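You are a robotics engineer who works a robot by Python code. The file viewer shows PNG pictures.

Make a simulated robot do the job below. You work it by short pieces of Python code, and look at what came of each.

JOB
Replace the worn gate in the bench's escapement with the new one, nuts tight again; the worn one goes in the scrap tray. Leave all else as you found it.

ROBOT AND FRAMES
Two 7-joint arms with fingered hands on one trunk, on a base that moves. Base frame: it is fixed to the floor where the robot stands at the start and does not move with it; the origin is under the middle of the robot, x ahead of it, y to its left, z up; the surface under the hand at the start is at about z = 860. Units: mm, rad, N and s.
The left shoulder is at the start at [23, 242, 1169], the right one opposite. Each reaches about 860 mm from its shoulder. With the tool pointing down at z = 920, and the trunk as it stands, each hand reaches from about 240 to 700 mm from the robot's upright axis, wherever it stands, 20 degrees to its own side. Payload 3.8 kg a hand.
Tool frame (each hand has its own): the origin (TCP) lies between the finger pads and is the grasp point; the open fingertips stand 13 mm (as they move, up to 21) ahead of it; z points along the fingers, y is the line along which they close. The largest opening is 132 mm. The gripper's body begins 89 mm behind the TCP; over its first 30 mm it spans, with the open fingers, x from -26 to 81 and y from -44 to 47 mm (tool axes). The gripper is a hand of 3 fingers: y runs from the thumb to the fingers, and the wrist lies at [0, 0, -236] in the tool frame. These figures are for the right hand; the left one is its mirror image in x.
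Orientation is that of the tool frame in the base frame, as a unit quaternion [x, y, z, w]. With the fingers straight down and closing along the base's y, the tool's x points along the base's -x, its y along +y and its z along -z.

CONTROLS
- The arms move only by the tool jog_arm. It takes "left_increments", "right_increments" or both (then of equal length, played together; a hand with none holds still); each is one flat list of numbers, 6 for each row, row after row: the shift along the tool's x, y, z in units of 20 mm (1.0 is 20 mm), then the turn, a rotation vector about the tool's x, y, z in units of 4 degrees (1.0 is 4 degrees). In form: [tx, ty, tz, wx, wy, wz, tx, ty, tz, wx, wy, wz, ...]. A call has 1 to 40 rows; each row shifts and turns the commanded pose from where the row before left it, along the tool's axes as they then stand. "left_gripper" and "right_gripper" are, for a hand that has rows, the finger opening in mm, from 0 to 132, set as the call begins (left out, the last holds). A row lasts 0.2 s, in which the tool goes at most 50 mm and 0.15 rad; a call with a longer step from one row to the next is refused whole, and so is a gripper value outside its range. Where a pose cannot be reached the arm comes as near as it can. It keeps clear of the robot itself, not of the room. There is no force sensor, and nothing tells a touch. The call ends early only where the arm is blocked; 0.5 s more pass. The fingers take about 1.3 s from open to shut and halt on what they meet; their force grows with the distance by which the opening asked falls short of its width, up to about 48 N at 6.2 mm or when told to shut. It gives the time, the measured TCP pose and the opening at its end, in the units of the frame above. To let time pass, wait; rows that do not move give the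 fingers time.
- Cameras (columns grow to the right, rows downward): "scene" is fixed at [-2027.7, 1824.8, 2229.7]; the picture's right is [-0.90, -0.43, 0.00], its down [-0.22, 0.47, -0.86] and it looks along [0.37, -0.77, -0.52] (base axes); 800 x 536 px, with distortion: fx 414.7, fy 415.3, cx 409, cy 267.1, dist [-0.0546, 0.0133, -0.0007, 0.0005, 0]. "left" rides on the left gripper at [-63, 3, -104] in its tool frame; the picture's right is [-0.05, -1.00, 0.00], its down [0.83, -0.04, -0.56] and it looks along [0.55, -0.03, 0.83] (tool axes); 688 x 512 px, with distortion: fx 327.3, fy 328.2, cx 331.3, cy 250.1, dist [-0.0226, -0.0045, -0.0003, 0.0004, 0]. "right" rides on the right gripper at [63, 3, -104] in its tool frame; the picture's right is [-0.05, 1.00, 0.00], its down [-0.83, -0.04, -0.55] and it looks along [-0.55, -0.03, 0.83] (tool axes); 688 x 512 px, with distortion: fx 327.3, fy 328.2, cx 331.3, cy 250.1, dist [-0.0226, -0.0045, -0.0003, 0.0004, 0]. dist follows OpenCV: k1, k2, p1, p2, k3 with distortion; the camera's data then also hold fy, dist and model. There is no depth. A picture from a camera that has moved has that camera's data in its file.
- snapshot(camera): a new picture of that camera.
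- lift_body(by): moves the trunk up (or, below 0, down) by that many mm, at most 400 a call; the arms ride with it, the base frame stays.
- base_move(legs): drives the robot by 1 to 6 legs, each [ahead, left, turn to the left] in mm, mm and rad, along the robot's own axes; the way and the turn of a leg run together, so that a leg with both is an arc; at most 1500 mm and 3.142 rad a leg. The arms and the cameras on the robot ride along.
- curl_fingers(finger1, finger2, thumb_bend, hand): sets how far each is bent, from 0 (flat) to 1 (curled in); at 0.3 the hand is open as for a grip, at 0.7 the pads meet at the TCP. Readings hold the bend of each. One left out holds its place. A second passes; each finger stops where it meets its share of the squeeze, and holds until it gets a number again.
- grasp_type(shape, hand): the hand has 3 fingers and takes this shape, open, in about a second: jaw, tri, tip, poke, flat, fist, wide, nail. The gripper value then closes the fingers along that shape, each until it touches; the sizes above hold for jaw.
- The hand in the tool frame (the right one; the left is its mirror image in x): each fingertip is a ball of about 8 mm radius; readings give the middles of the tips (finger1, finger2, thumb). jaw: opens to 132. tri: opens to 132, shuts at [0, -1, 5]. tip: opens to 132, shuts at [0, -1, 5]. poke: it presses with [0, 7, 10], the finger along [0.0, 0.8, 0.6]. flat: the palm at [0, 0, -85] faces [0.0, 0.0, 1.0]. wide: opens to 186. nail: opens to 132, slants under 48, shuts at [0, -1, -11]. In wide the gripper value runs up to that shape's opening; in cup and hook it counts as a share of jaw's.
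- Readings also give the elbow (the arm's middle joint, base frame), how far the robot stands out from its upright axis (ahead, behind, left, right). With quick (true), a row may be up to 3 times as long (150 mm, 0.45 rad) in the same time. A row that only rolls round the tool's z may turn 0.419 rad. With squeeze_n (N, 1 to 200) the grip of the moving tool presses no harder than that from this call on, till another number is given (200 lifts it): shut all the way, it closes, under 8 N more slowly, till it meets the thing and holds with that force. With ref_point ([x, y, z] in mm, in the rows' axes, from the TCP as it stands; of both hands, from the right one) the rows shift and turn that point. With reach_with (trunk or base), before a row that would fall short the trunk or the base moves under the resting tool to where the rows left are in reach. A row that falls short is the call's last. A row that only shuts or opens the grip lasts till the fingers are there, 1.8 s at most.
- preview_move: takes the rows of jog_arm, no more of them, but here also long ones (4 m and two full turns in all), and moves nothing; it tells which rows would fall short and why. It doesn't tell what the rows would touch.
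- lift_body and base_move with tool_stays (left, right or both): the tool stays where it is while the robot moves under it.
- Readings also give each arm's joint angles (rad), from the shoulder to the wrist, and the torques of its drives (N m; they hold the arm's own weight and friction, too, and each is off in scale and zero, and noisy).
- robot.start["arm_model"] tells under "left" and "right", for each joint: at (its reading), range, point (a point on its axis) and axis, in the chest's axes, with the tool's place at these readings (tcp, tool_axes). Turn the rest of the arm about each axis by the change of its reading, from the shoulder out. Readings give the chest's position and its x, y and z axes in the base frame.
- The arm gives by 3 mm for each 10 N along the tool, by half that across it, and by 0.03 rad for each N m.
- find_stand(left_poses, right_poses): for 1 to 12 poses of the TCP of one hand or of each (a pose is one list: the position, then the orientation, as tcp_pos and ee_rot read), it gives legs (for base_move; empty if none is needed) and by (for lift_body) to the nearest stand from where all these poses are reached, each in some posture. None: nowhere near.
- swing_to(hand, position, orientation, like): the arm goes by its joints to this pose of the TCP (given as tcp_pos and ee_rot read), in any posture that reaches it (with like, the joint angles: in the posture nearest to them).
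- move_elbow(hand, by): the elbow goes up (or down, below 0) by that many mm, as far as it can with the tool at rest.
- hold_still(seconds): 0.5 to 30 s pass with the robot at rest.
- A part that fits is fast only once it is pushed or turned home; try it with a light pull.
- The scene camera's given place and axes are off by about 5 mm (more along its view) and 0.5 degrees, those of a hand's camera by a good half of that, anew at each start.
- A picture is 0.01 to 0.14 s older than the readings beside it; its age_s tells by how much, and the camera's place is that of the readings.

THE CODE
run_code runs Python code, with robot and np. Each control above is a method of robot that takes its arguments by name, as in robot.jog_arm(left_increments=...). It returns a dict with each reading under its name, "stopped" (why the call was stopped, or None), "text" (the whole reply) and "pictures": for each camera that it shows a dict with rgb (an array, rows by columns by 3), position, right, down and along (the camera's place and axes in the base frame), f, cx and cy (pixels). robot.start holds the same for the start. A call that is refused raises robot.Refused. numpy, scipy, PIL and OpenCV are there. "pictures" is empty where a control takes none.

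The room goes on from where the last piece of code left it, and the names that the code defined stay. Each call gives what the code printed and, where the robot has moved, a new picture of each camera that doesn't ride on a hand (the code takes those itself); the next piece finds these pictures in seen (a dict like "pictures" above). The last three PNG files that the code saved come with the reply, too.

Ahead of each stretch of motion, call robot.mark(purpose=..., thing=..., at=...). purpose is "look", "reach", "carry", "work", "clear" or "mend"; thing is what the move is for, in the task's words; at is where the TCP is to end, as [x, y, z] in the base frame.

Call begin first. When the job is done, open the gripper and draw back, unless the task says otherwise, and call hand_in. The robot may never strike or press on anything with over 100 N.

Request:
begin()

```text
The code runs in /workdir/runs/start0.
time_s: 0.0
left_tcp_pos: [284.3, 335.2, 1093.5]
left_ee_rot: [-0.001, 1.0, 0.0, 0.0]
left_width: 131.9
left_shape: jaw
left_bend: [0.3, 0.3, 0.3]
left_fingertips: [[-11.9, 74.6, 5.1], [12.2, 73.2, 4.2], [0.4, -75.3, 3.8]]
left_joint angles: [0.461, 2.082, 0.068, 2.255, -0.97, 1.508, -0.82]
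left_joint torques: [4.53, 10.9, 2.79, -2.64, 0.03, -0.05, -0.11]
left_elbow: [51.5, 521.6, 1331.4]
right_tcp_pos: [370.5, 25.1, 1056.9]
right_ee_rot: [0.001, 1.0, 0.0, 0.0]
right_width: 131.6
right_shape: jaw
right_bend: [0.3, 0.3, 0.3]
right_fingertips: [[11.9, 73.0, 4.7], [-12.1, 73.4, 5.0], [-0.3, -75.2, 3.5]]
right_joint angles: [1.888, 0.609, -1.182, 1.787, 1.799, -1.662, 0.035]
right_joint torques: [9.9, 5.12, 4.04, -1.3, 0.0, 0.0, 0.0]
right_elbow: [352.4, -271.3, 1259.7]
trunk travel left (down, up): [-468.0, 13.0]
robot x, y, heading: [0.5, 4.2, 0.006]
stands out: [434.0, 280.0, 600.0, 328.0]
chest position: [-5.4, 0.3, 1173.0]
chest axes: [[0.9826, 0.0, -0.1858], [0.0, 1.0, 0.0], [0.1858, 0.0, 0.9826]]
at 0 s; pictures: scene
```

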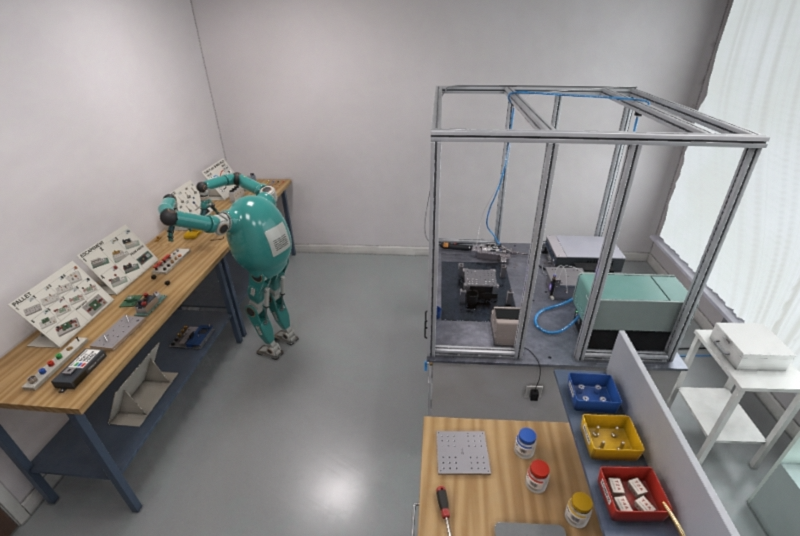

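```python
from PIL import Image
import cv2
print(robot.start.keys())
print(robot.start['text'][:300])
def save(p,name,scale=1):
    im=Image.fromarray(p['rgb'])
    if scale!=1: im=im.resize((int(im.width*scale),int(im.height*scale)),Image.LANCZOS)
    im.save(name)
L=robot.snapshot(camera='left'); R=robot.snapshot(camera='right')
print(L.keys()); print(L['text'])
pl=L['pictures']['left']; pr=R['pictures']['right']
print({k:v for k,v in pl.items() if k!='rgb'})
save(pl,'l.png',1.5); save(pr,'r.png',1.5)
s=robot.start['pictures']['scene']
Image.fromarray(s['rgb']).crop((0,130,320,450)).resize((1280,1280),Image.LANCZOS).save('s.png')
print(robot.start['arm_model'])
```

```text
dict_keys(['stopped', 'text', 'time_s', 'left_tcp_pos', 'left_ee_rot', 'left_width', 'left_shape', 'left_bend', 'left_fingertips', 'left_joint angles', 'left_joint torques', 'left_elbow', 'right_tcp_pos', 'right_ee_rot', 'right_width', 'right_shape', 'right_bend', 'right_fingertips', 'right_joint angles', 'right_joint torques', 'right_elbow', 'trunk travel left (down, up)', 'robot x, y, heading', 'stands out', 'chest position', 'chest axes', 'pictures', 'arm_model'])
time_s: 0.0
left_tcp_pos: [284.3, 335.2, 1093.5]
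left_ee_rot: [-0.001, 1.0, 0.0, 0.0]
left_width: 131.9
left_shape: jaw
left_bend: [0.3, 0.3, 0.3]
left_fingertips: [[-11.9, 74.6, 5.1], [12.2, 73.2, 4.2], [0.4, -75.3, 3.8]]
left_joint angles: [0.461, 2.082, 0.068, 2.255, -0.97, 1.508, -0.82]
left_joi
dict_keys(['stopped', 'text', 'taken', 'pictures'])
taken
{'position': array([ 347.5,  337.5, 1196.9]), 'right': array([ 5.170e-02, -9.987e-01, -3.000e-04]), 'down': array([-0.8302, -0.0431,  0.5558]), 'along': array([-0.5551, -0.0284, -0.8313]), 'f': 327.3, 'cx': 331.3, 'cy': 250.1, 'fy': 328.2, 'dist': array([-0.0226, -0.0045, -0.0003,  0.0004,  0.    ]), 'model': 'radial', 'age_s': 0.084}
{'left': {'at': [0.46059, 2.08165, 0.06824, 2.25514, -0.9697, 1.50744, -0.81961], 'range': [[-1.15192, 2.96706], [-0.40143, 2.56563], [-2.56563, 2.56563], [0.03491, 2.51327], [-2.86234, 2.86234], [-2.00713, 2.00713], [-3.00197, 3.00197]], 'point': [[20.0, 173.9, 0.0], [29.1, 242.3, 2.0], [20.1, 327.3, 47.3], [24.6, 520.8, 167.1], [108.0, 473.0, 193.7], [255.4, 335.1, 208.5], [265.6, 335.1, 154.5]], 'axis': [[0.0, -0.9553, -0.2955], [0.8958, -0.1314, 0.4247], [0.0931, -0.8787, -0.4682], [0.4948, 0.4488, -0.7441], [-0.7283, 0.6813, -0.0733], [0.6708, 0.7307, 0.1269], [-0.1858, 0.0, 0.9826]], 'slides': [False, False, False, False, False, False, False], 'tcp': [299.3, 335.1, -23.7], 'tool_axes': [[-0.9826, 0.0003, -0.1858], [0.0003, 1.0, 0.0001], [0.1858, 0.0, -0.9826]]}, 'right': {'at': [1.88914, 0.60895, -1.18124, 1.78774, 1.79891, -1.66208, 0.03491], 'range': [[-1.15192, 2.96706], [-0.40143, 2.56563], [-2.56563, 2.56563], [0.03491, 2.51327], [-2.86234, 2.86234], [-2.00713, 2.00713], [-3.00197, 3.00197]], 'point': [[20.0, -173.9, 0.0], [39.4, -235.0, 25.6], [126.9, -254.6, 61.8], [335.5, -271.4, 151.3], [357.8, -176.3, 171.2], [347.7, 25.1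, 188.1], [357.9, 25.1, 134.1]], 'axis': [[0.0, -0.9553, 0.2955], [0.3129, -0.2807, -0.9074], [0.9048, -0.2025, 0.3747], [-0.3992, -0.0967, 0.9118], [-0.0499, 0.9953, 0.0837], [0.9821, 0.0337, 0.1855], [0.1856, 0.0004, -0.9826]], 'slides': [False, False, False, False, False, False, False], 'tcp': [391.6, 25.2, -44.1], 'tool_axes': [[-0.9826, 0.0012, -0.1856], [0.0011, 1.0, 0.0006], [0.1856, 0.0004, -0.9826]]}}
at 0 s; pictures: l.png, r.png, s.png
```

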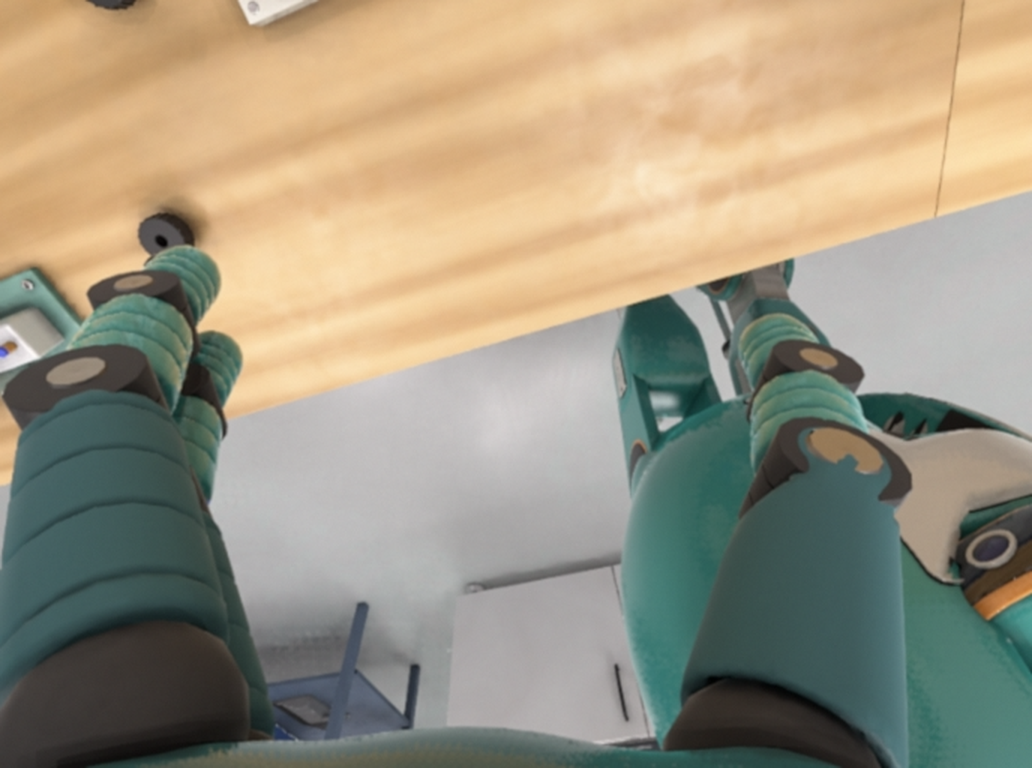

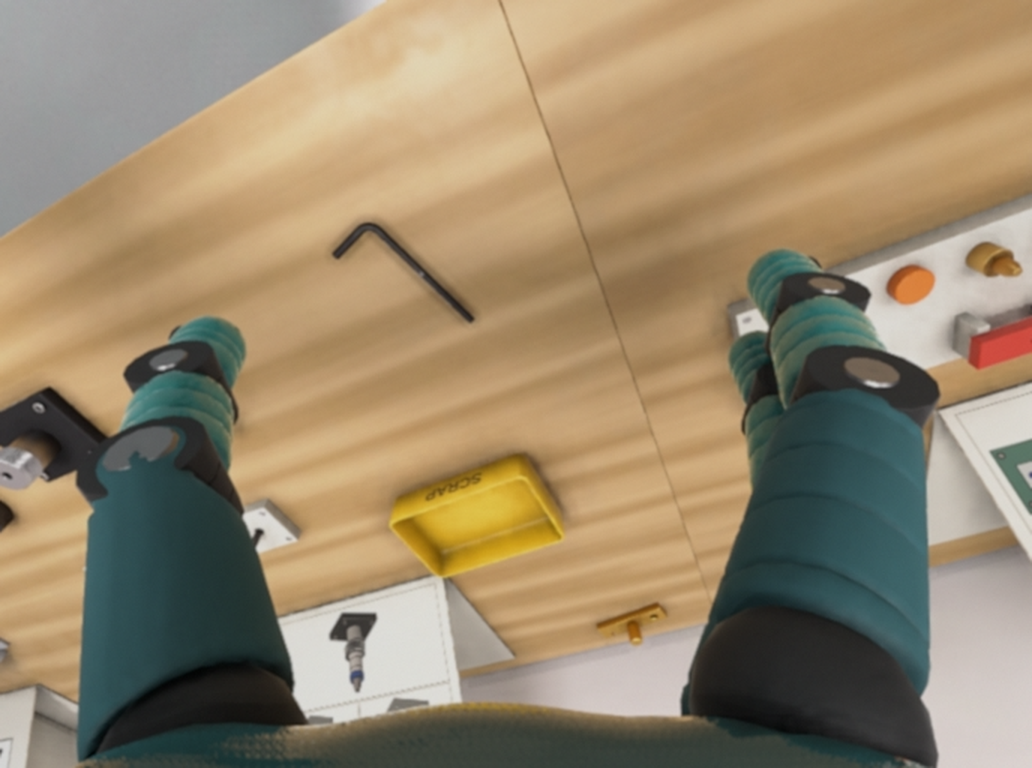

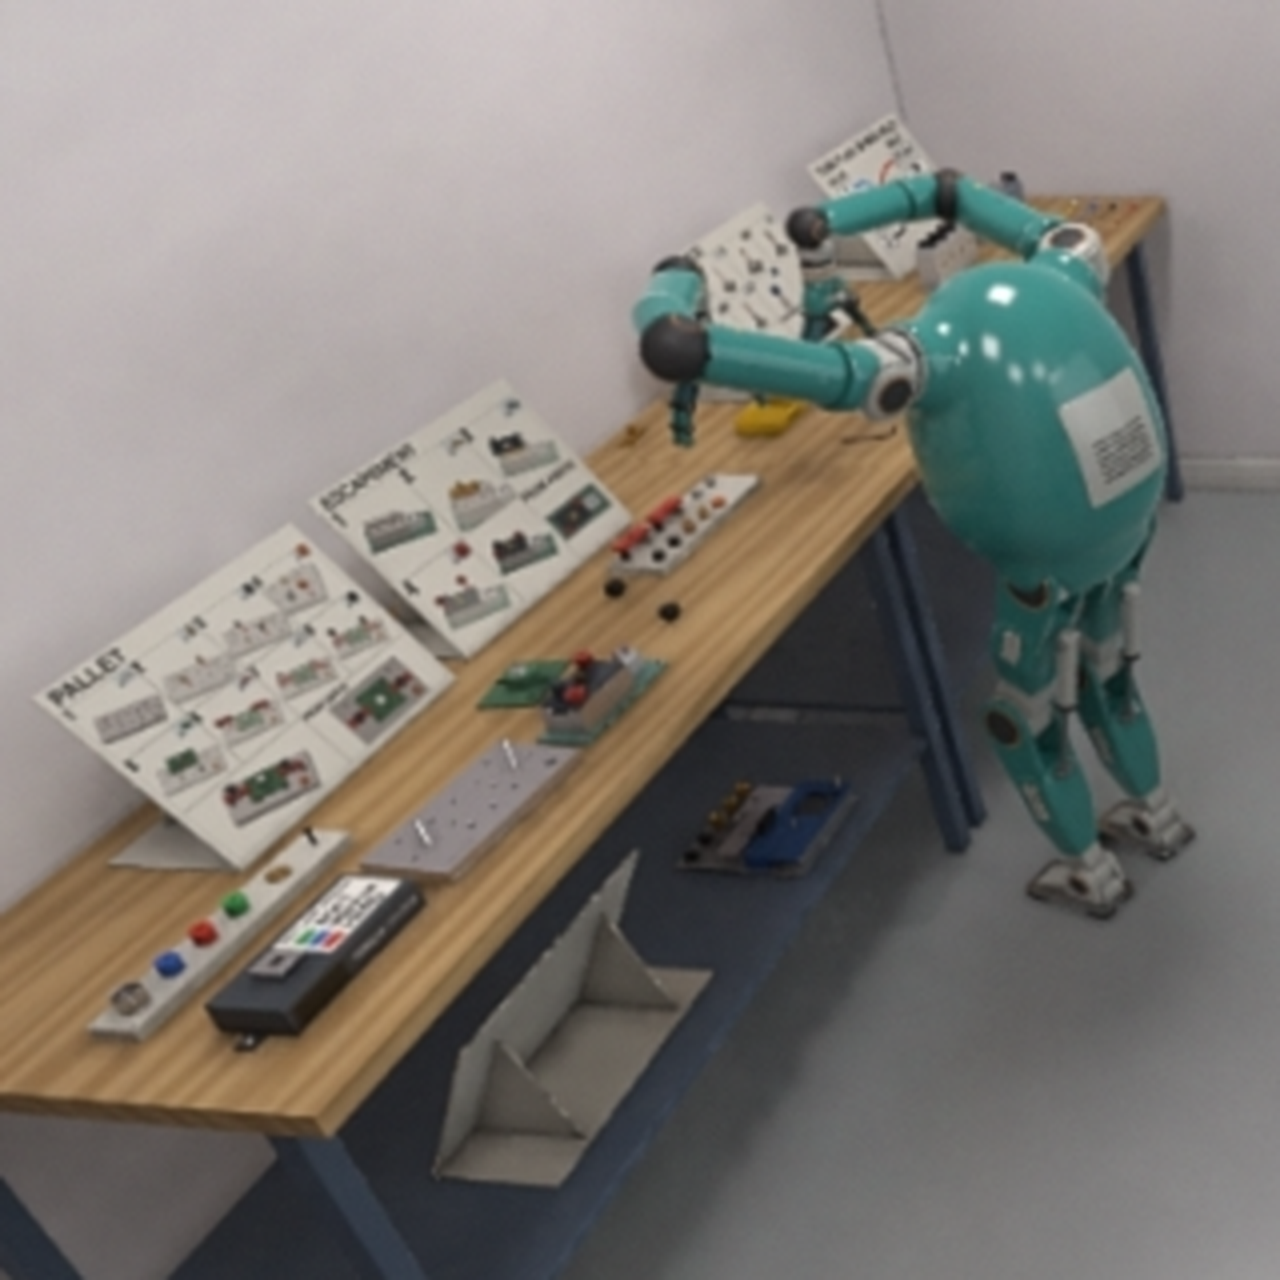

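```python
from scipy.spatial.transform import Rotation as Rot
def K(p): return np.array([[p['f'],0,p['cx']],[0,p.get('fy',p['f']),p['cy']],[0,0,1.]])
def ray(p,u,v):
    x=cv2.undistortPoints(np.array([[[u,v]]],float),K(p),np.array(p['dist'],float))[0,0]
    d=x[0]*np.array(p['right'])+x[1]*np.array(p['down'])+np.array(p['along'])
    return d/np.linalg.norm(d)
def hit(p,u,v,z=860):
    d=ray(p,u,v); o=np.array(p['position']); return o+d*(z-o[2])/d[2]
def proj(p,X):
    X=np.atleast_2d(np.array(X,float))-np.array(p['position'])
    Xc=np.stack([X@p['right'],X@p['down'],X@p['along']],1)
    uv,_=cv2.projectPoints(Xc,np.zeros(3),np.zeros(3),K(p),np.array(p['dist'],float))
    return uv[:,0]
def tri(obs):
    A=np.zeros((3,3));b=np.zeros(3)
    for p,u,v in obs:
        d=ray(p,u,v);M=np.eye(3)-np.outer(d,d);A+=M;b+=M@np.array(p['position'])
    X=np.linalg.solve(A,b)
    return X,[np.round(proj(p,X)[0]-[u,v],1) for p,u,v in obs]
np.set_printoptions(precision=2,suppress=True,linewidth=160)
def sc(u,v,z=860): return hit(s,u/4,130+v/4,z)
for n,(u,v) in dict(esc_a=(545,742),esc_b=(590,742),esc_c=(668,663),nut1=(670,612),nut2=(615,590),kit_a=(612,570),kit_b=(662,574),kit_c=(760,480),scrap=(765,430),board_l=(465,658),board_r=(635,525),pal=(455,878),corner=(330,1110),edge=(915,465),green=(482,705),amber=(632,437)).items():
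    print(n,sc(u,v))
print()
for n,(u,v) in dict(nut=(165,238),nut2=(112,0),kit=(255,28),esc=(35,268),edge1=(240,412),edge2=(1031,192),seam=(936,215)).items(): print(n,hit(pl,u/1.5,v/1.5))
print()
for n,(u,v) in dict(key=(370,228),scrap=(478,515),amber=(632,625),kit=(730,305),edge1=(0,237),edge2=(385,0),seam=(500,0),seam2=(708,600)).items(): print(n,hit(pr,u/1.5,v/1.5))
def ortho(p,x0,x1,y0,y1,z=860,res=1.0):
    xs=np.arange(x1,x0,-res); ys=np.arange(y1,y0,-res)
    Y,X=np.meshgrid(ys,xs); P=np.stack([X.ravel(),Y.ravel(),np.full(X.size,z)],1)
    Q=P-np.array(p['position']); a=Q@p['right'];b=Q@p['down'];c=Q@p['along']
    x=a/c;y=b/c;k1,k2,p1,p2,k3=p['dist'];r2=x*x+y*y
    f=1+k1*r2+k2*r2*r2
    u=p['f']*(x*f+2*p1*x*y+p2*(r2+2*x*x))+p['cx']; v=p.get('fy',p['f'])*(y*f+p1*(r2+2*y*y)+2*p2*x*y)+p['cy']
    bad=(c<=0)|(r2>2.5); u[bad]=-10
    return cv2.remap(p['rgb'],u.reshape(X.shape).astype(np.float32),v.reshape(X.shape).astype(np.float32),cv2.INTER_CUBIC)
Image.fromarray(ortho(s,-100,900,-400,1400,res=1.3)).save('o.png')
Image.fromarray(s['rgb']).crop((70,215,200,335)).resize((1300,1200),Image.BICUBIC).save('s.png')
```

```text
esc_a [ 70.29 873.3  860.  ]
esc_b [ 13.27 845.45 860.  ]
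esc_c [ 79.46 669.39 860.  ]
nut1 [196.08 575.28 860.  ]
nut2 [331.41 570.75 860.  ]
kit_a [389.83 533.   860.  ]
kit_b [304.7  505.75 860.  ]
kit_c [420.08 218.66 860.  ]
scrap [572.75  79.38 860.  ]
board_l [368.9  795.12 860.  ]
board_r [483.7  420.32 860.  ]
pal [ -81.37 1101.78  860.  ]
corner [-306.93 1388.17  860.  ]
edge [211.98  60.48 860.  ]
green [232.75 858.1  860.  ]
amber [778.11 205.75 860.  ]

nut [226.08 565.6  860.  ]
nut2 [363.21 554.72 860.  ]
kit [351.91 475.76 860.  ]
esc [199.5  671.76 860.  ]
edge1 [ 72.14 548.8  860.  ]
edge2 [291.19 -30.44 860.  ]
seam [270.94  29.58 860.  ]

key [395.41 -53.91 860.  ]
scrap [659.02  -7.41 860.  ]
amber [852.61 151.39 860.  ]
kit [459.66 177.78 860.  ]
edge1 [ 385.53 -292.24  860.  ]
edge2 [283.89 -25.01 860.  ]
seam [287.21  31.45 860.  ]
seam2 [808.54 228.08 860.  ]
at 0 s; pictures: o.png, s.png
```

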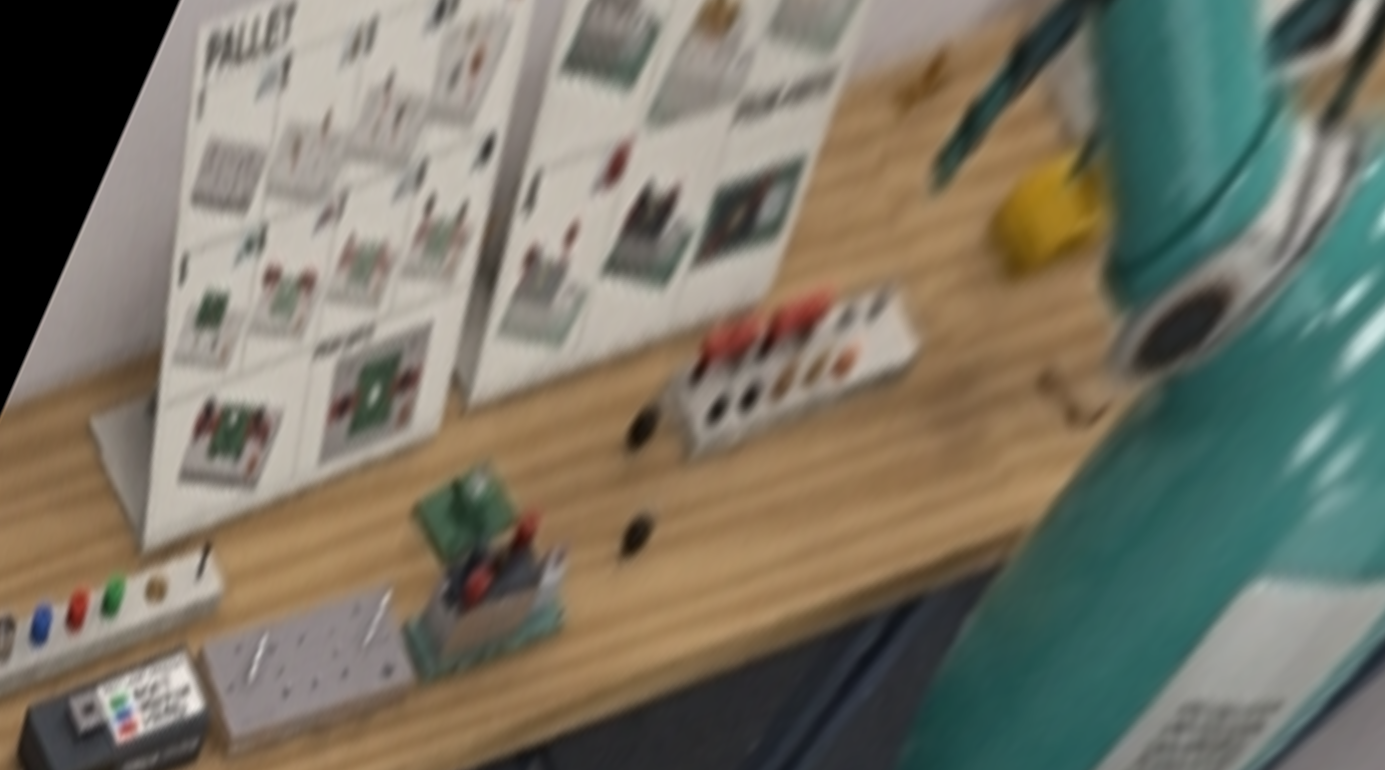

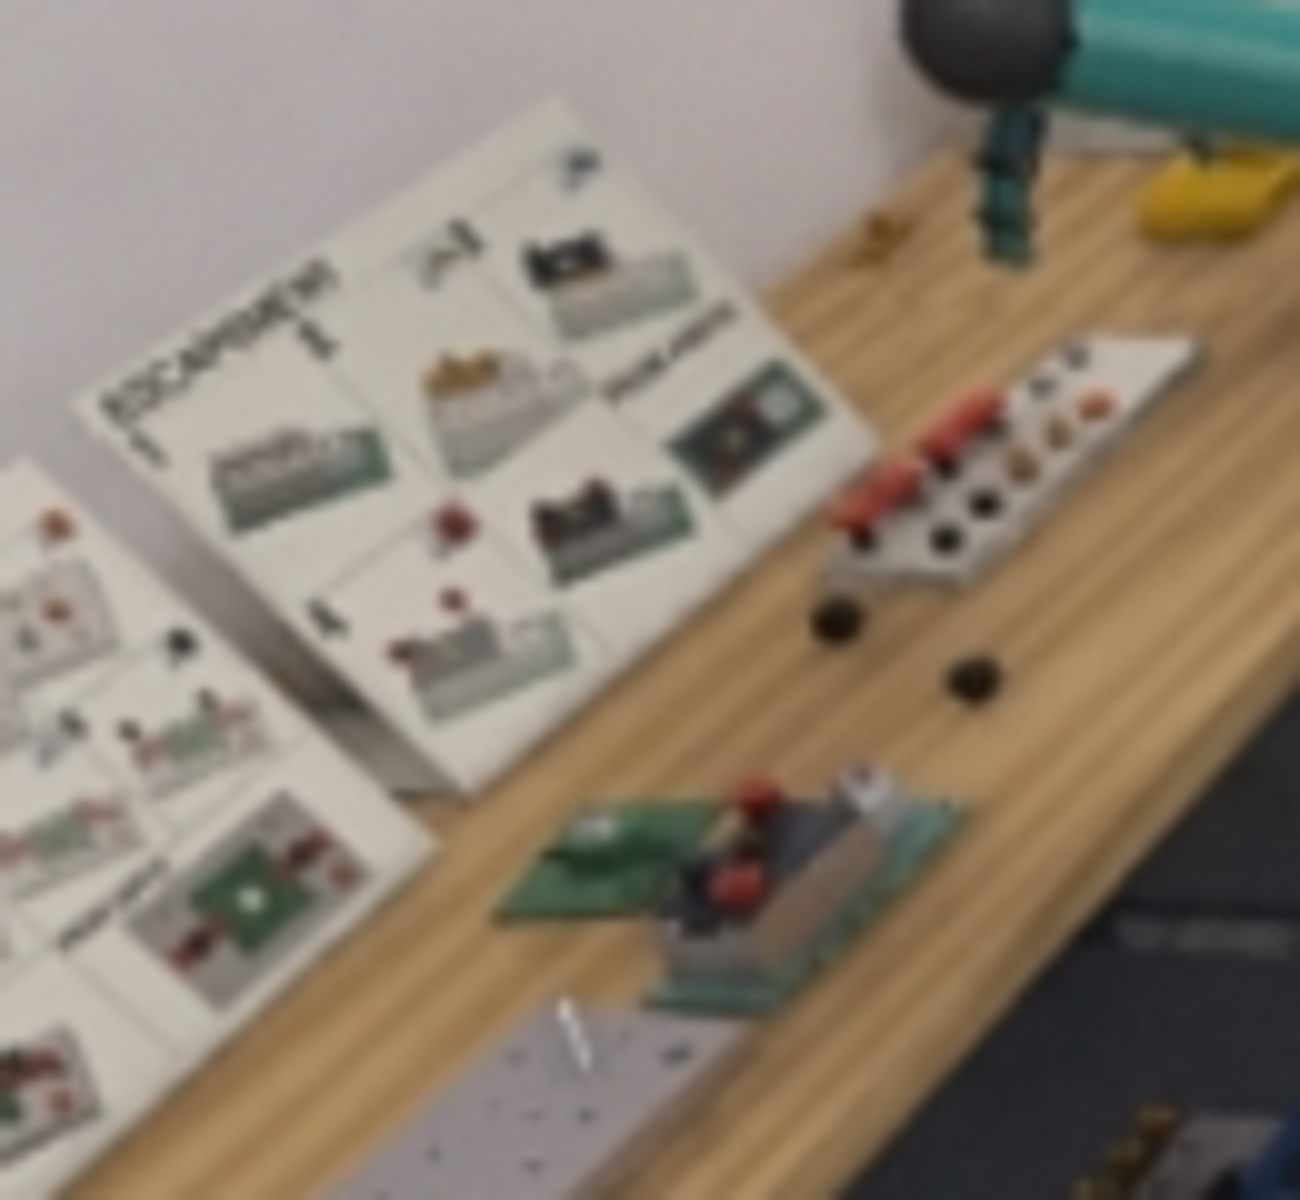

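```python
def crop(p,box,name,k=6):
    im=Image.fromarray(p['rgb']).crop(box); im.resize((im.width*k,im.height*k),Image.BICUBIC).save(name)
crop(pr,(240,290,480,470),'a.png',5)
crop(pl,(0,120,160,280),'b.png',6)
crop(pr,(470,110,688,400),'c.png',4)
```

```text
at 0 s; pictures: a.png, b.png, c.png
```

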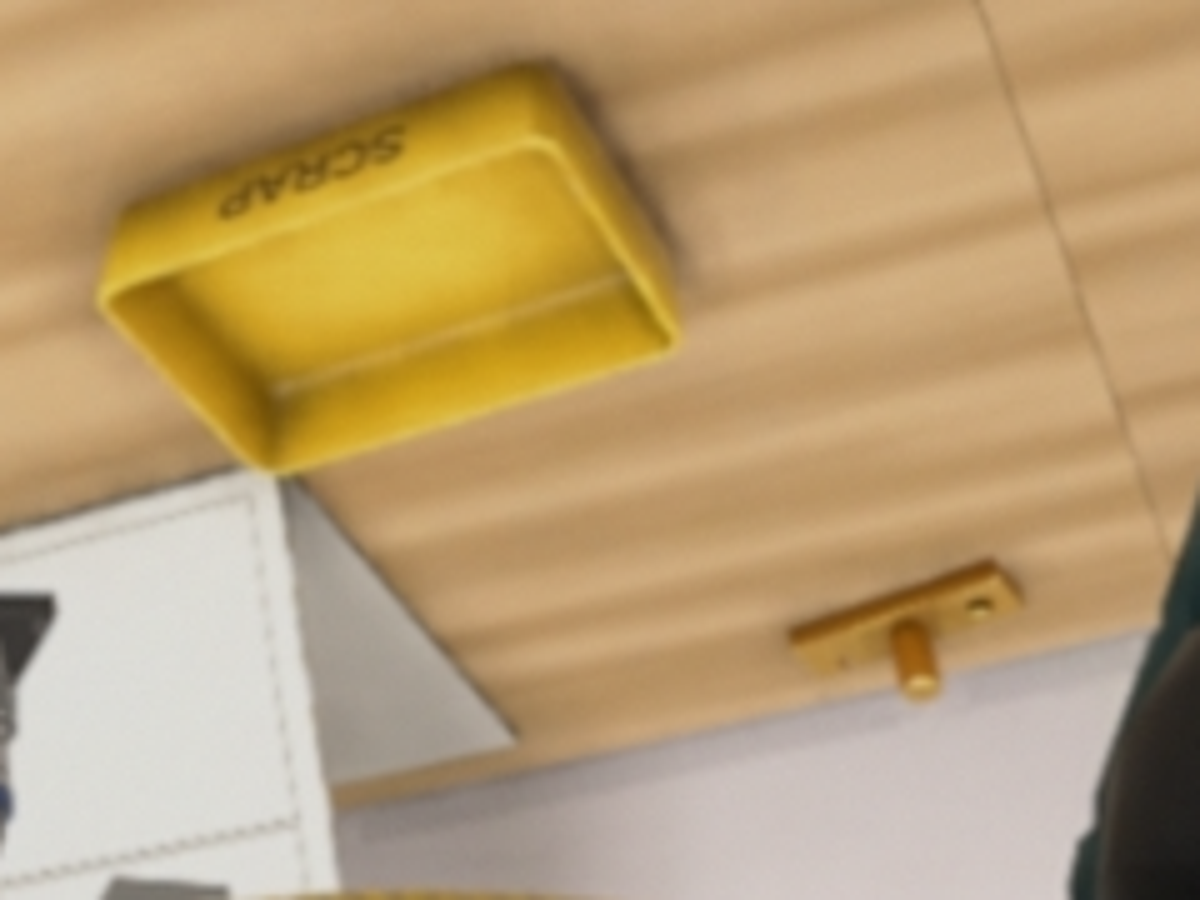

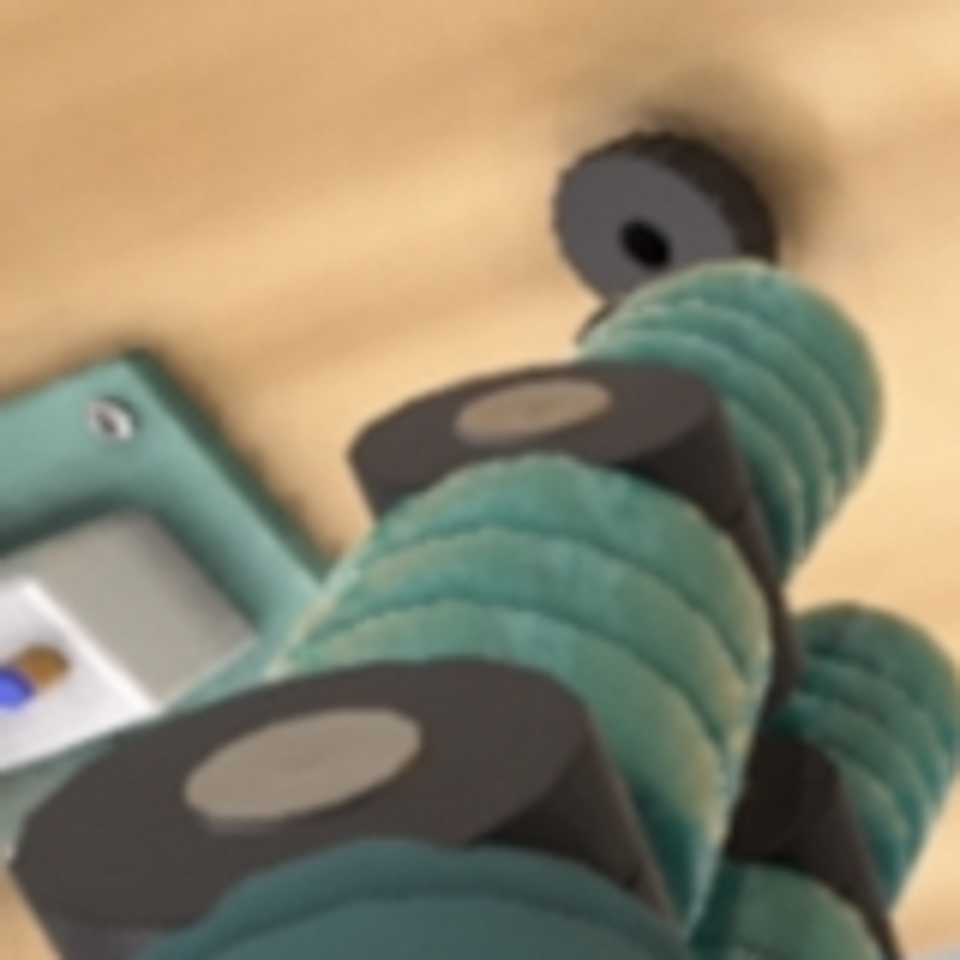

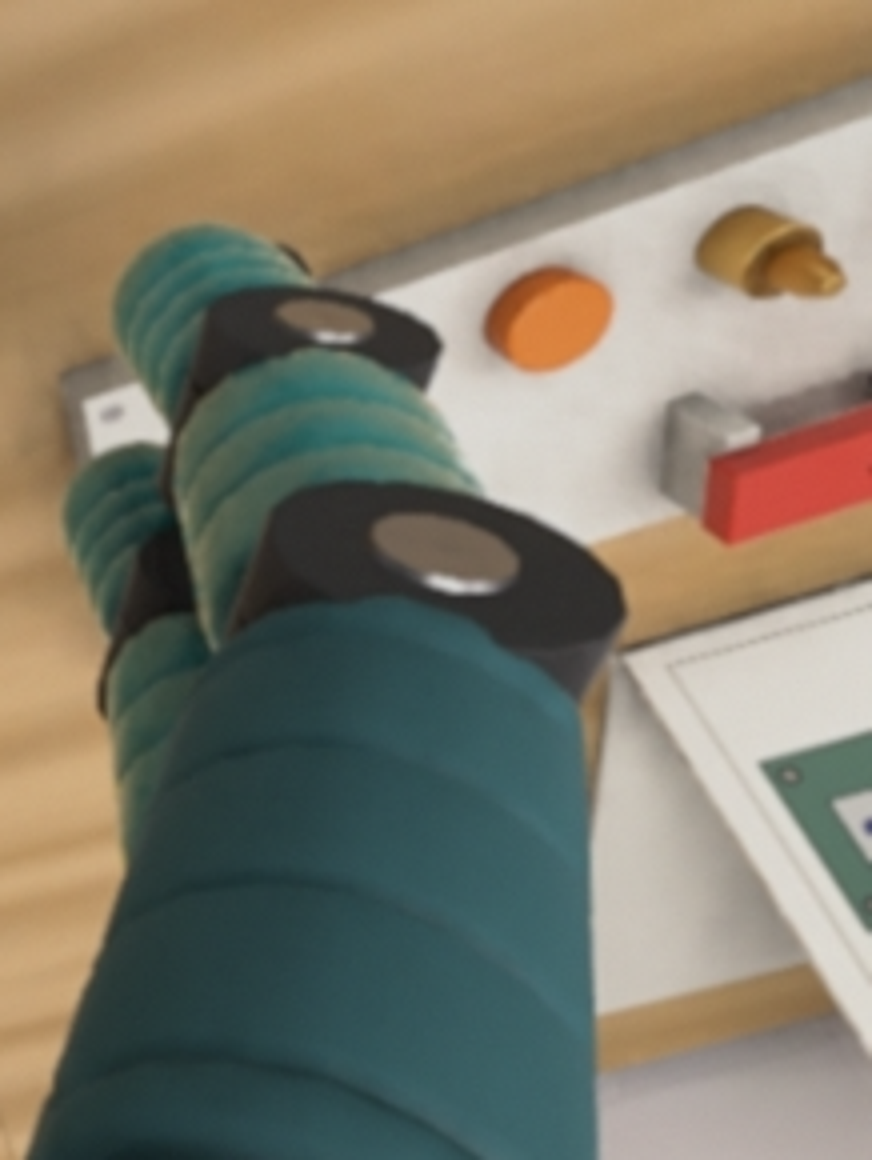

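```python
A=np.radians(20.75)
Nv=np.array([np.cos(A),np.sin(A),0]); Tv=np.array([-np.sin(A),np.cos(A),0]); Zv=np.array([0,0,1.])
def B(n,t,z): return n*Nv+t*Tv+z*Zv
def toB(X): X=np.array(X,float); return np.stack([X@Nv,X@Tv,X@Zv],-1)
state=dict(robot.start)
def upd(r):
    global state
    for k,v in r.items():
        if k not in('pictures','text'): state[k]=v
    if r.get('stopped'): print('STOPPED:',r['stopped'])
    return r
def pose(h): return np.array(state[h+'_tcp_pos'],float),Rot.from_quat(state[h+'_ee_rot'])
def yawof(Rm):
    x=-Rm.as_matrix()[:,0]; return np.degrees(np.arctan2(x@Tv,x@Nv))
def show(h='right'):
    p,Rm=pose(h); print(h,'ntz',toB(p),'yaw %.2f'%yawof(Rm),'zaxis',np.round(toB(Rm.as_matrix()[:,2]),3).tolist(),'w',state[h+'_width'],'q',state[h+'_joint angles'],'tq',state[h+'_joint torques'],'t',state['time_s'])
def chest():
    c=np.array(state['chest position']); ax=np.array(state['chest axes']); 
    return c,ax
def leg(dx,dy,th):
    if abs(th)<1e-6: return [dx,dy,0.]
    V=np.array([[np.sin(th),-(1-np.cos(th))],[1-np.cos(th),np.sin(th)]])/th
    a=np.linalg.solve(V,[dx,dy]); return [float(a[0]),float(a[1]),float(th)]
pics={}
def snap(cam,name=None,scale=1.5,rot=False):
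    p=robot.snapshot(camera=cam)['pictures'][cam]
    if name:
        pics[name]=p
        im=Image.fromarray(p['rgb']).resize((int(p['rgb'].shape[1]*scale),int(p['rgb'].shape[0]*scale)),Image.BICUBIC)
        if rot: im=im.rotate(180)
        im.save(name+'.png')
    return p
pics['l0']=pl;pics['r0']=pr
tg=B(-30,400,0)
robot.mark(purpose='reach',thing='escapement',at=[float(v) for v in B(340,425,1057)])
r=upd(robot.base_move(legs=[leg(tg[0],tg[1],A)]))
print(r['text'])
snap('right','r1',rot=True); snap('left','l1')
show('right');show('left')
```

```text
time_s: 4.0
left_tcp_pos: [-14.5, 771.7, 1094.2]
left_ee_rot: [-0.175, 0.984, 0.0, 0.0]
left_width: 131.9
left_shape: jaw
left_bend: [0.3, 0.3, 0.3]
left_fingertips: [[-11.9, 74.6, 5.1], [12.2, 73.2, 4.2], [0.4, -75.3, 3.8]]
left_joint angles: [0.461, 2.082, 0.068, 2.255, -0.97, 1.508, -0.82]
left_joint torques: [4.15, 11.37, 2.92, -2.7, 0.03, -0.09, -0.1]
left_elbow: [-299.1, 867.5, 1329.6]
right_tcp_pos: [174.0, 512.4, 1056.2]
right_ee_rot: [-0.175, 0.985, 0.0, 0.0]
right_width: 131.6
right_shape: jaw
right_bend: [0.3, 0.3, 0.3]
right_fingertips: [[11.9, 73.0, 4.7], [-12.1, 73.4, 5.0], [-0.3, -75.2, 3.5]]
right_joint angles: [1.888, 0.609, -1.182, 1.787, 1.799, -1.662, 0.035]
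right_joint torques: [9.5, 5.34, 4.07, -1.12, 0.0, 0.05, -0.02]
right_elbow: [258.9, 226.3, 1258.4]
trunk travel left (down, up): [-468.0, 13.0]
robot x, y, heading: [-167.2, 359.6, 0.353]
stands out: [434.0, 280.0, 600.0, 328.0]
chest position: [-171.4, 357.7, 1170.9]
chest axes: [[0.9219, 0.3399, -0.186], [-0.3458, 0.9383, 0.0006], [0.1747, 0.0638, 0.9825]]
right ntz [ 344.25  417.52 1056.2 ] yaw -0.60 zaxis [0.0, 0.0, -1.0] w 131.6 q [1.888, 0.609, -1.182, 1.787, 1.799, -1.662, 0.035] tq [9.5, 5.34, 4.07, -1.12, 0.0, 0.05, -0.02] t 4.0
left ntz [ 259.85  726.78 1094.2 ] yaw -0.58 zaxis [0.0, 0.0, -1.0] w 131.9 q [0.461, 2.082, 0.068, 2.255, -0.97, 1.508, -0.82] tq [4.15, 11.37, 2.92, -2.7, 0.03, -0.09, -0.1] t 4.0
at 4 s; pictures: scene, r1.png, l1.png
```

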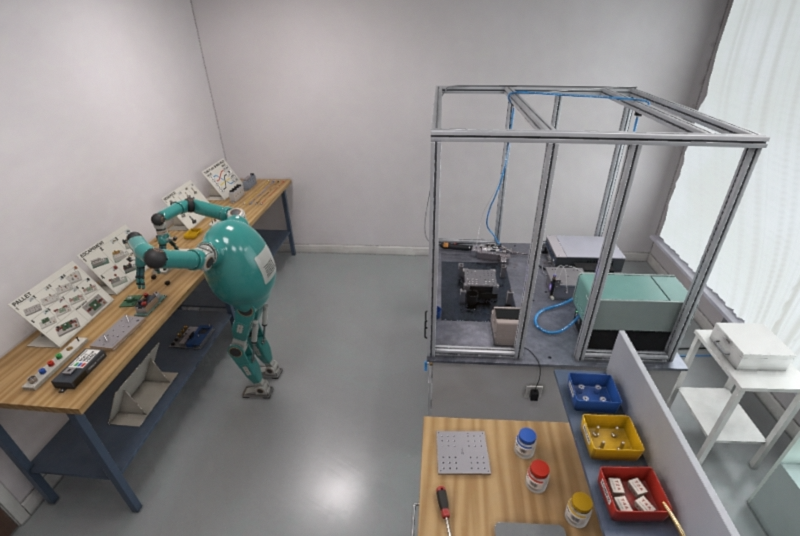

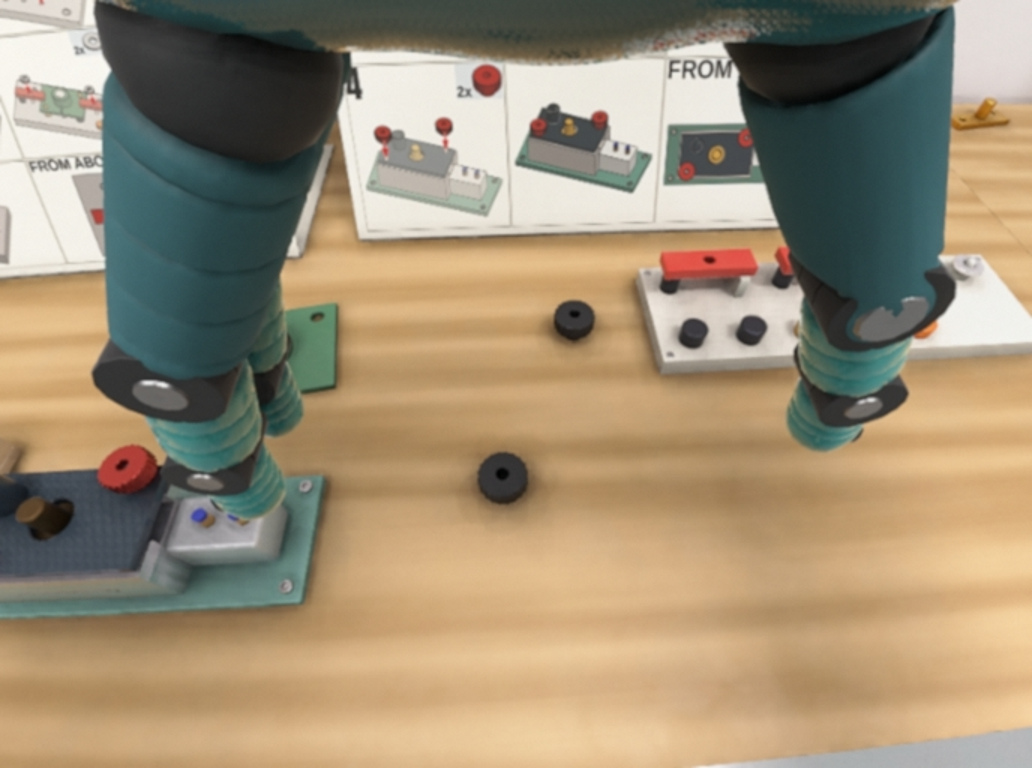

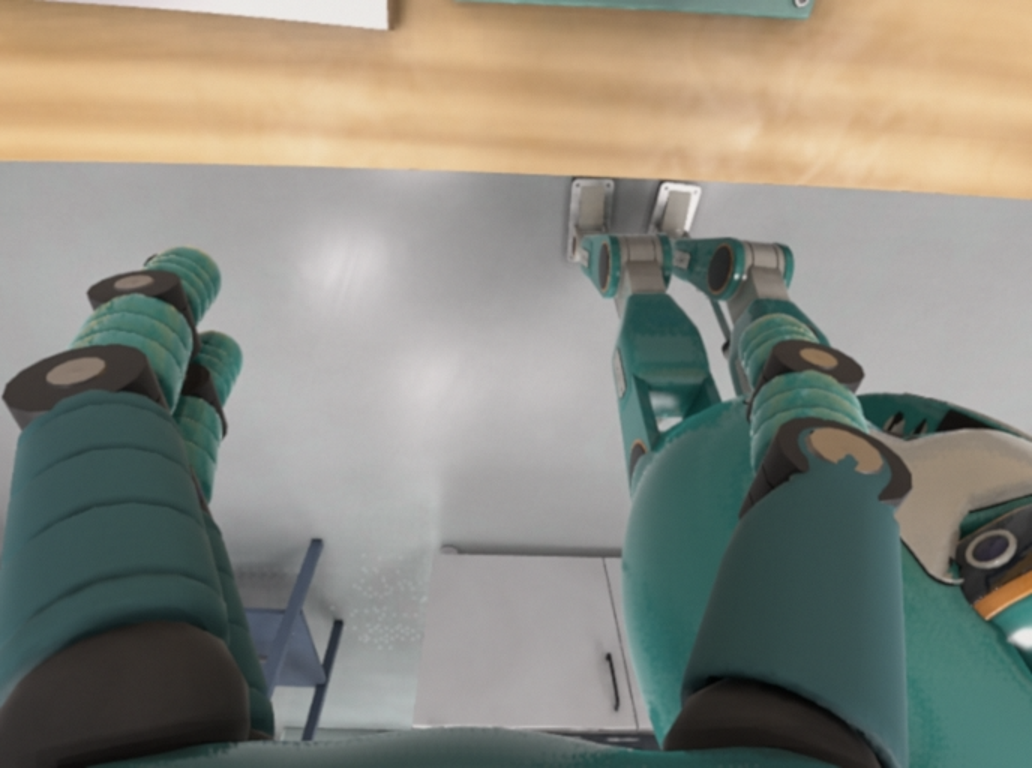

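```python
def cropr(p,box,name,k=6,rot=True):
    # box in the 1.5x, rotated picture
    H,W=p['rgb'].shape[:2]
    im=Image.fromarray(p['rgb'])
    if rot: im=im.rotate(180)
    b=[int(v/1.5) for v in box]; im=im.crop(b); im.resize((im.width*k,im.height*k),Image.BICUBIC).save(name)
def U(u,v): return 687-(u/1.5-1/6),511-(v/1.5-1/6)   # from rotated 1.5x picture
p=pics['r1']
cropr(p,(330,40,790,250),'a.png',5)
cropr(p,(0,420,345,630),'b.png',6)
for n,(u,v,z) in dict(c1=(325,477,868),c2=(301,600,868),nut=(122,466,945),post=(30,510,950),nb=(502,473,875),nb2=(574,314,875),bl=(358,240,860),e=(1031,750,860),e2=(760,767,860)).items(): print(n,toB(hit(p,*U(u,v),z)))
print(toB(hit(pics['l1'],808/1.5,19/1.5,860)))
print(tri([(pics['r1'],*U(502,473)),(pics['l0'],107.2,160.3)]))
print(tri([(pics['r1'],*U(306,486)),(pics['l0'],18,189.5)]))
print(tri([(pics['r1'],*U(286,586)),(pics['l1'],801/1.5,0)]))
```

```text
c1 [418.35 547.19 868.  ]
c2 [343.65 548.3  868.  ]
nut [393.96 615.3  945.  ]
post [371.18 646.26 950.  ]
nb [410.97 432.72 875.  ]
nb2 [541.49 372.99 875.  ]
bl [660.14 561.2  860.  ]
e [244.82 166.78 860.  ]
e2 [251.71 310.24 860.  ]
[347.16 555.1  860.  ]
(array([230.64, 551.75, 880.73]), [array([2. , 2.6]), array([3.5, 1.3])])
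(array([189.78, 671.23, 868.74]), [array([2. , 2.5]), array([3.7, 0.6])])
(array([132.48, 651.5 , 859.6 ]), [array([-0.3,  1.1]), array([-0.6,  1.3])])
at 4 s; pictures: a.png, b.png
```

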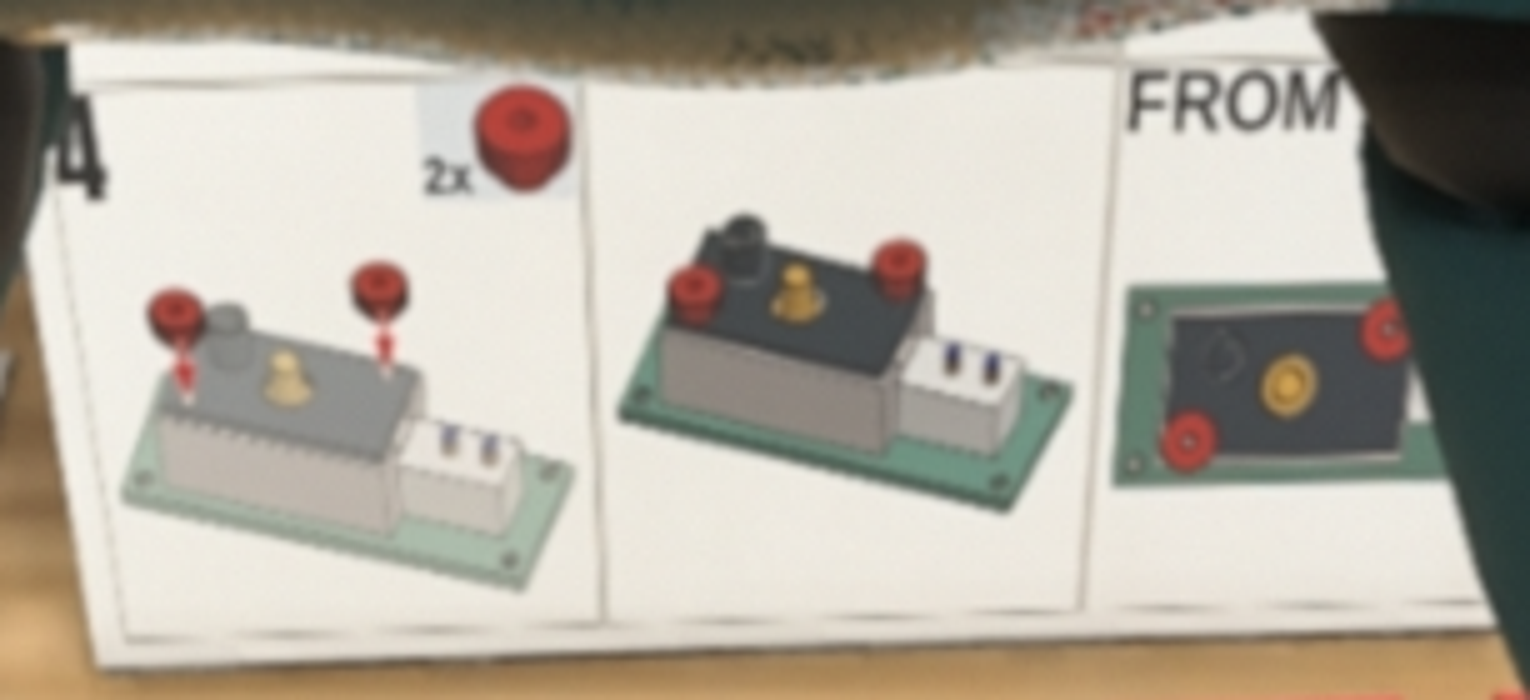

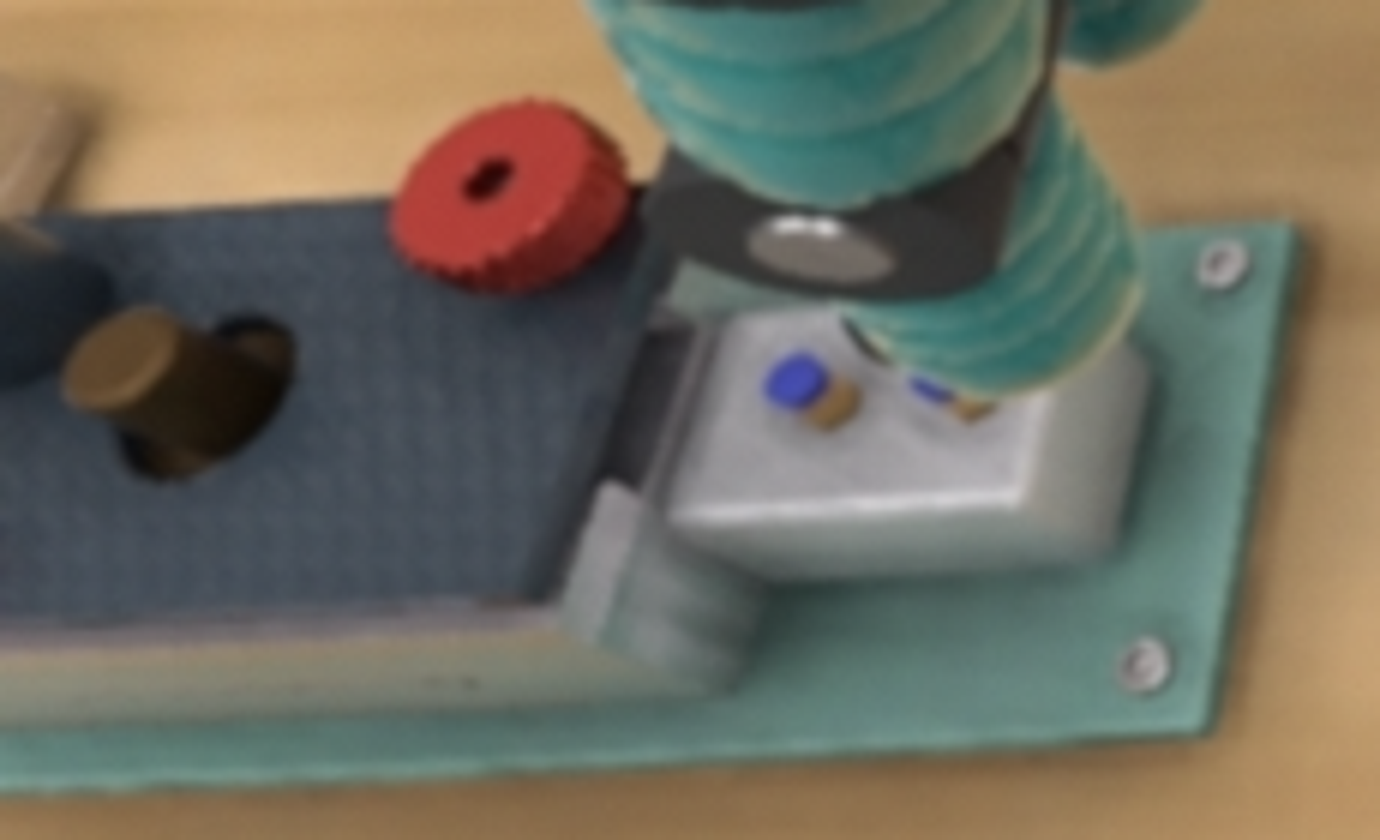

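```python
robot.mark(purpose='reach',thing='escapement',at=[float(v) for v in B(344,700,1057)])
r=upd(robot.base_move(legs=[[0,285,0]]))
snap('right','r2',rot=True); snap('left','l2')
show('right');show('left'); print(toB(state['chest position']))
```

```text
right ntz [ 345.57  709.17 1057.3 ] yaw -0.47 zaxis [0.0, 0.0, -1.0] w 131.6 q [1.888, 0.609, -1.182, 1.787, 1.799, -1.662, 0.035] tq [9.75, 5.15, 4.07, -1.31, 0.0, -0.01, -0.02] t 7.0
left ntz [ 259.99 1022.4  1092.7 ] yaw -0.24 zaxis [0.002, -0.002, -1.0] w 131.9 q [0.461, 2.08, 0.068, 2.255, -0.97, 1.508, -0.82] tq [4.78, 11.23, 2.83, -2.67, 0.04, -0.08, -0.1] t 7.0
[ -31.59  687.17 1172.1 ]
at 7 s; pictures: scene, r2.png, l2.png
```

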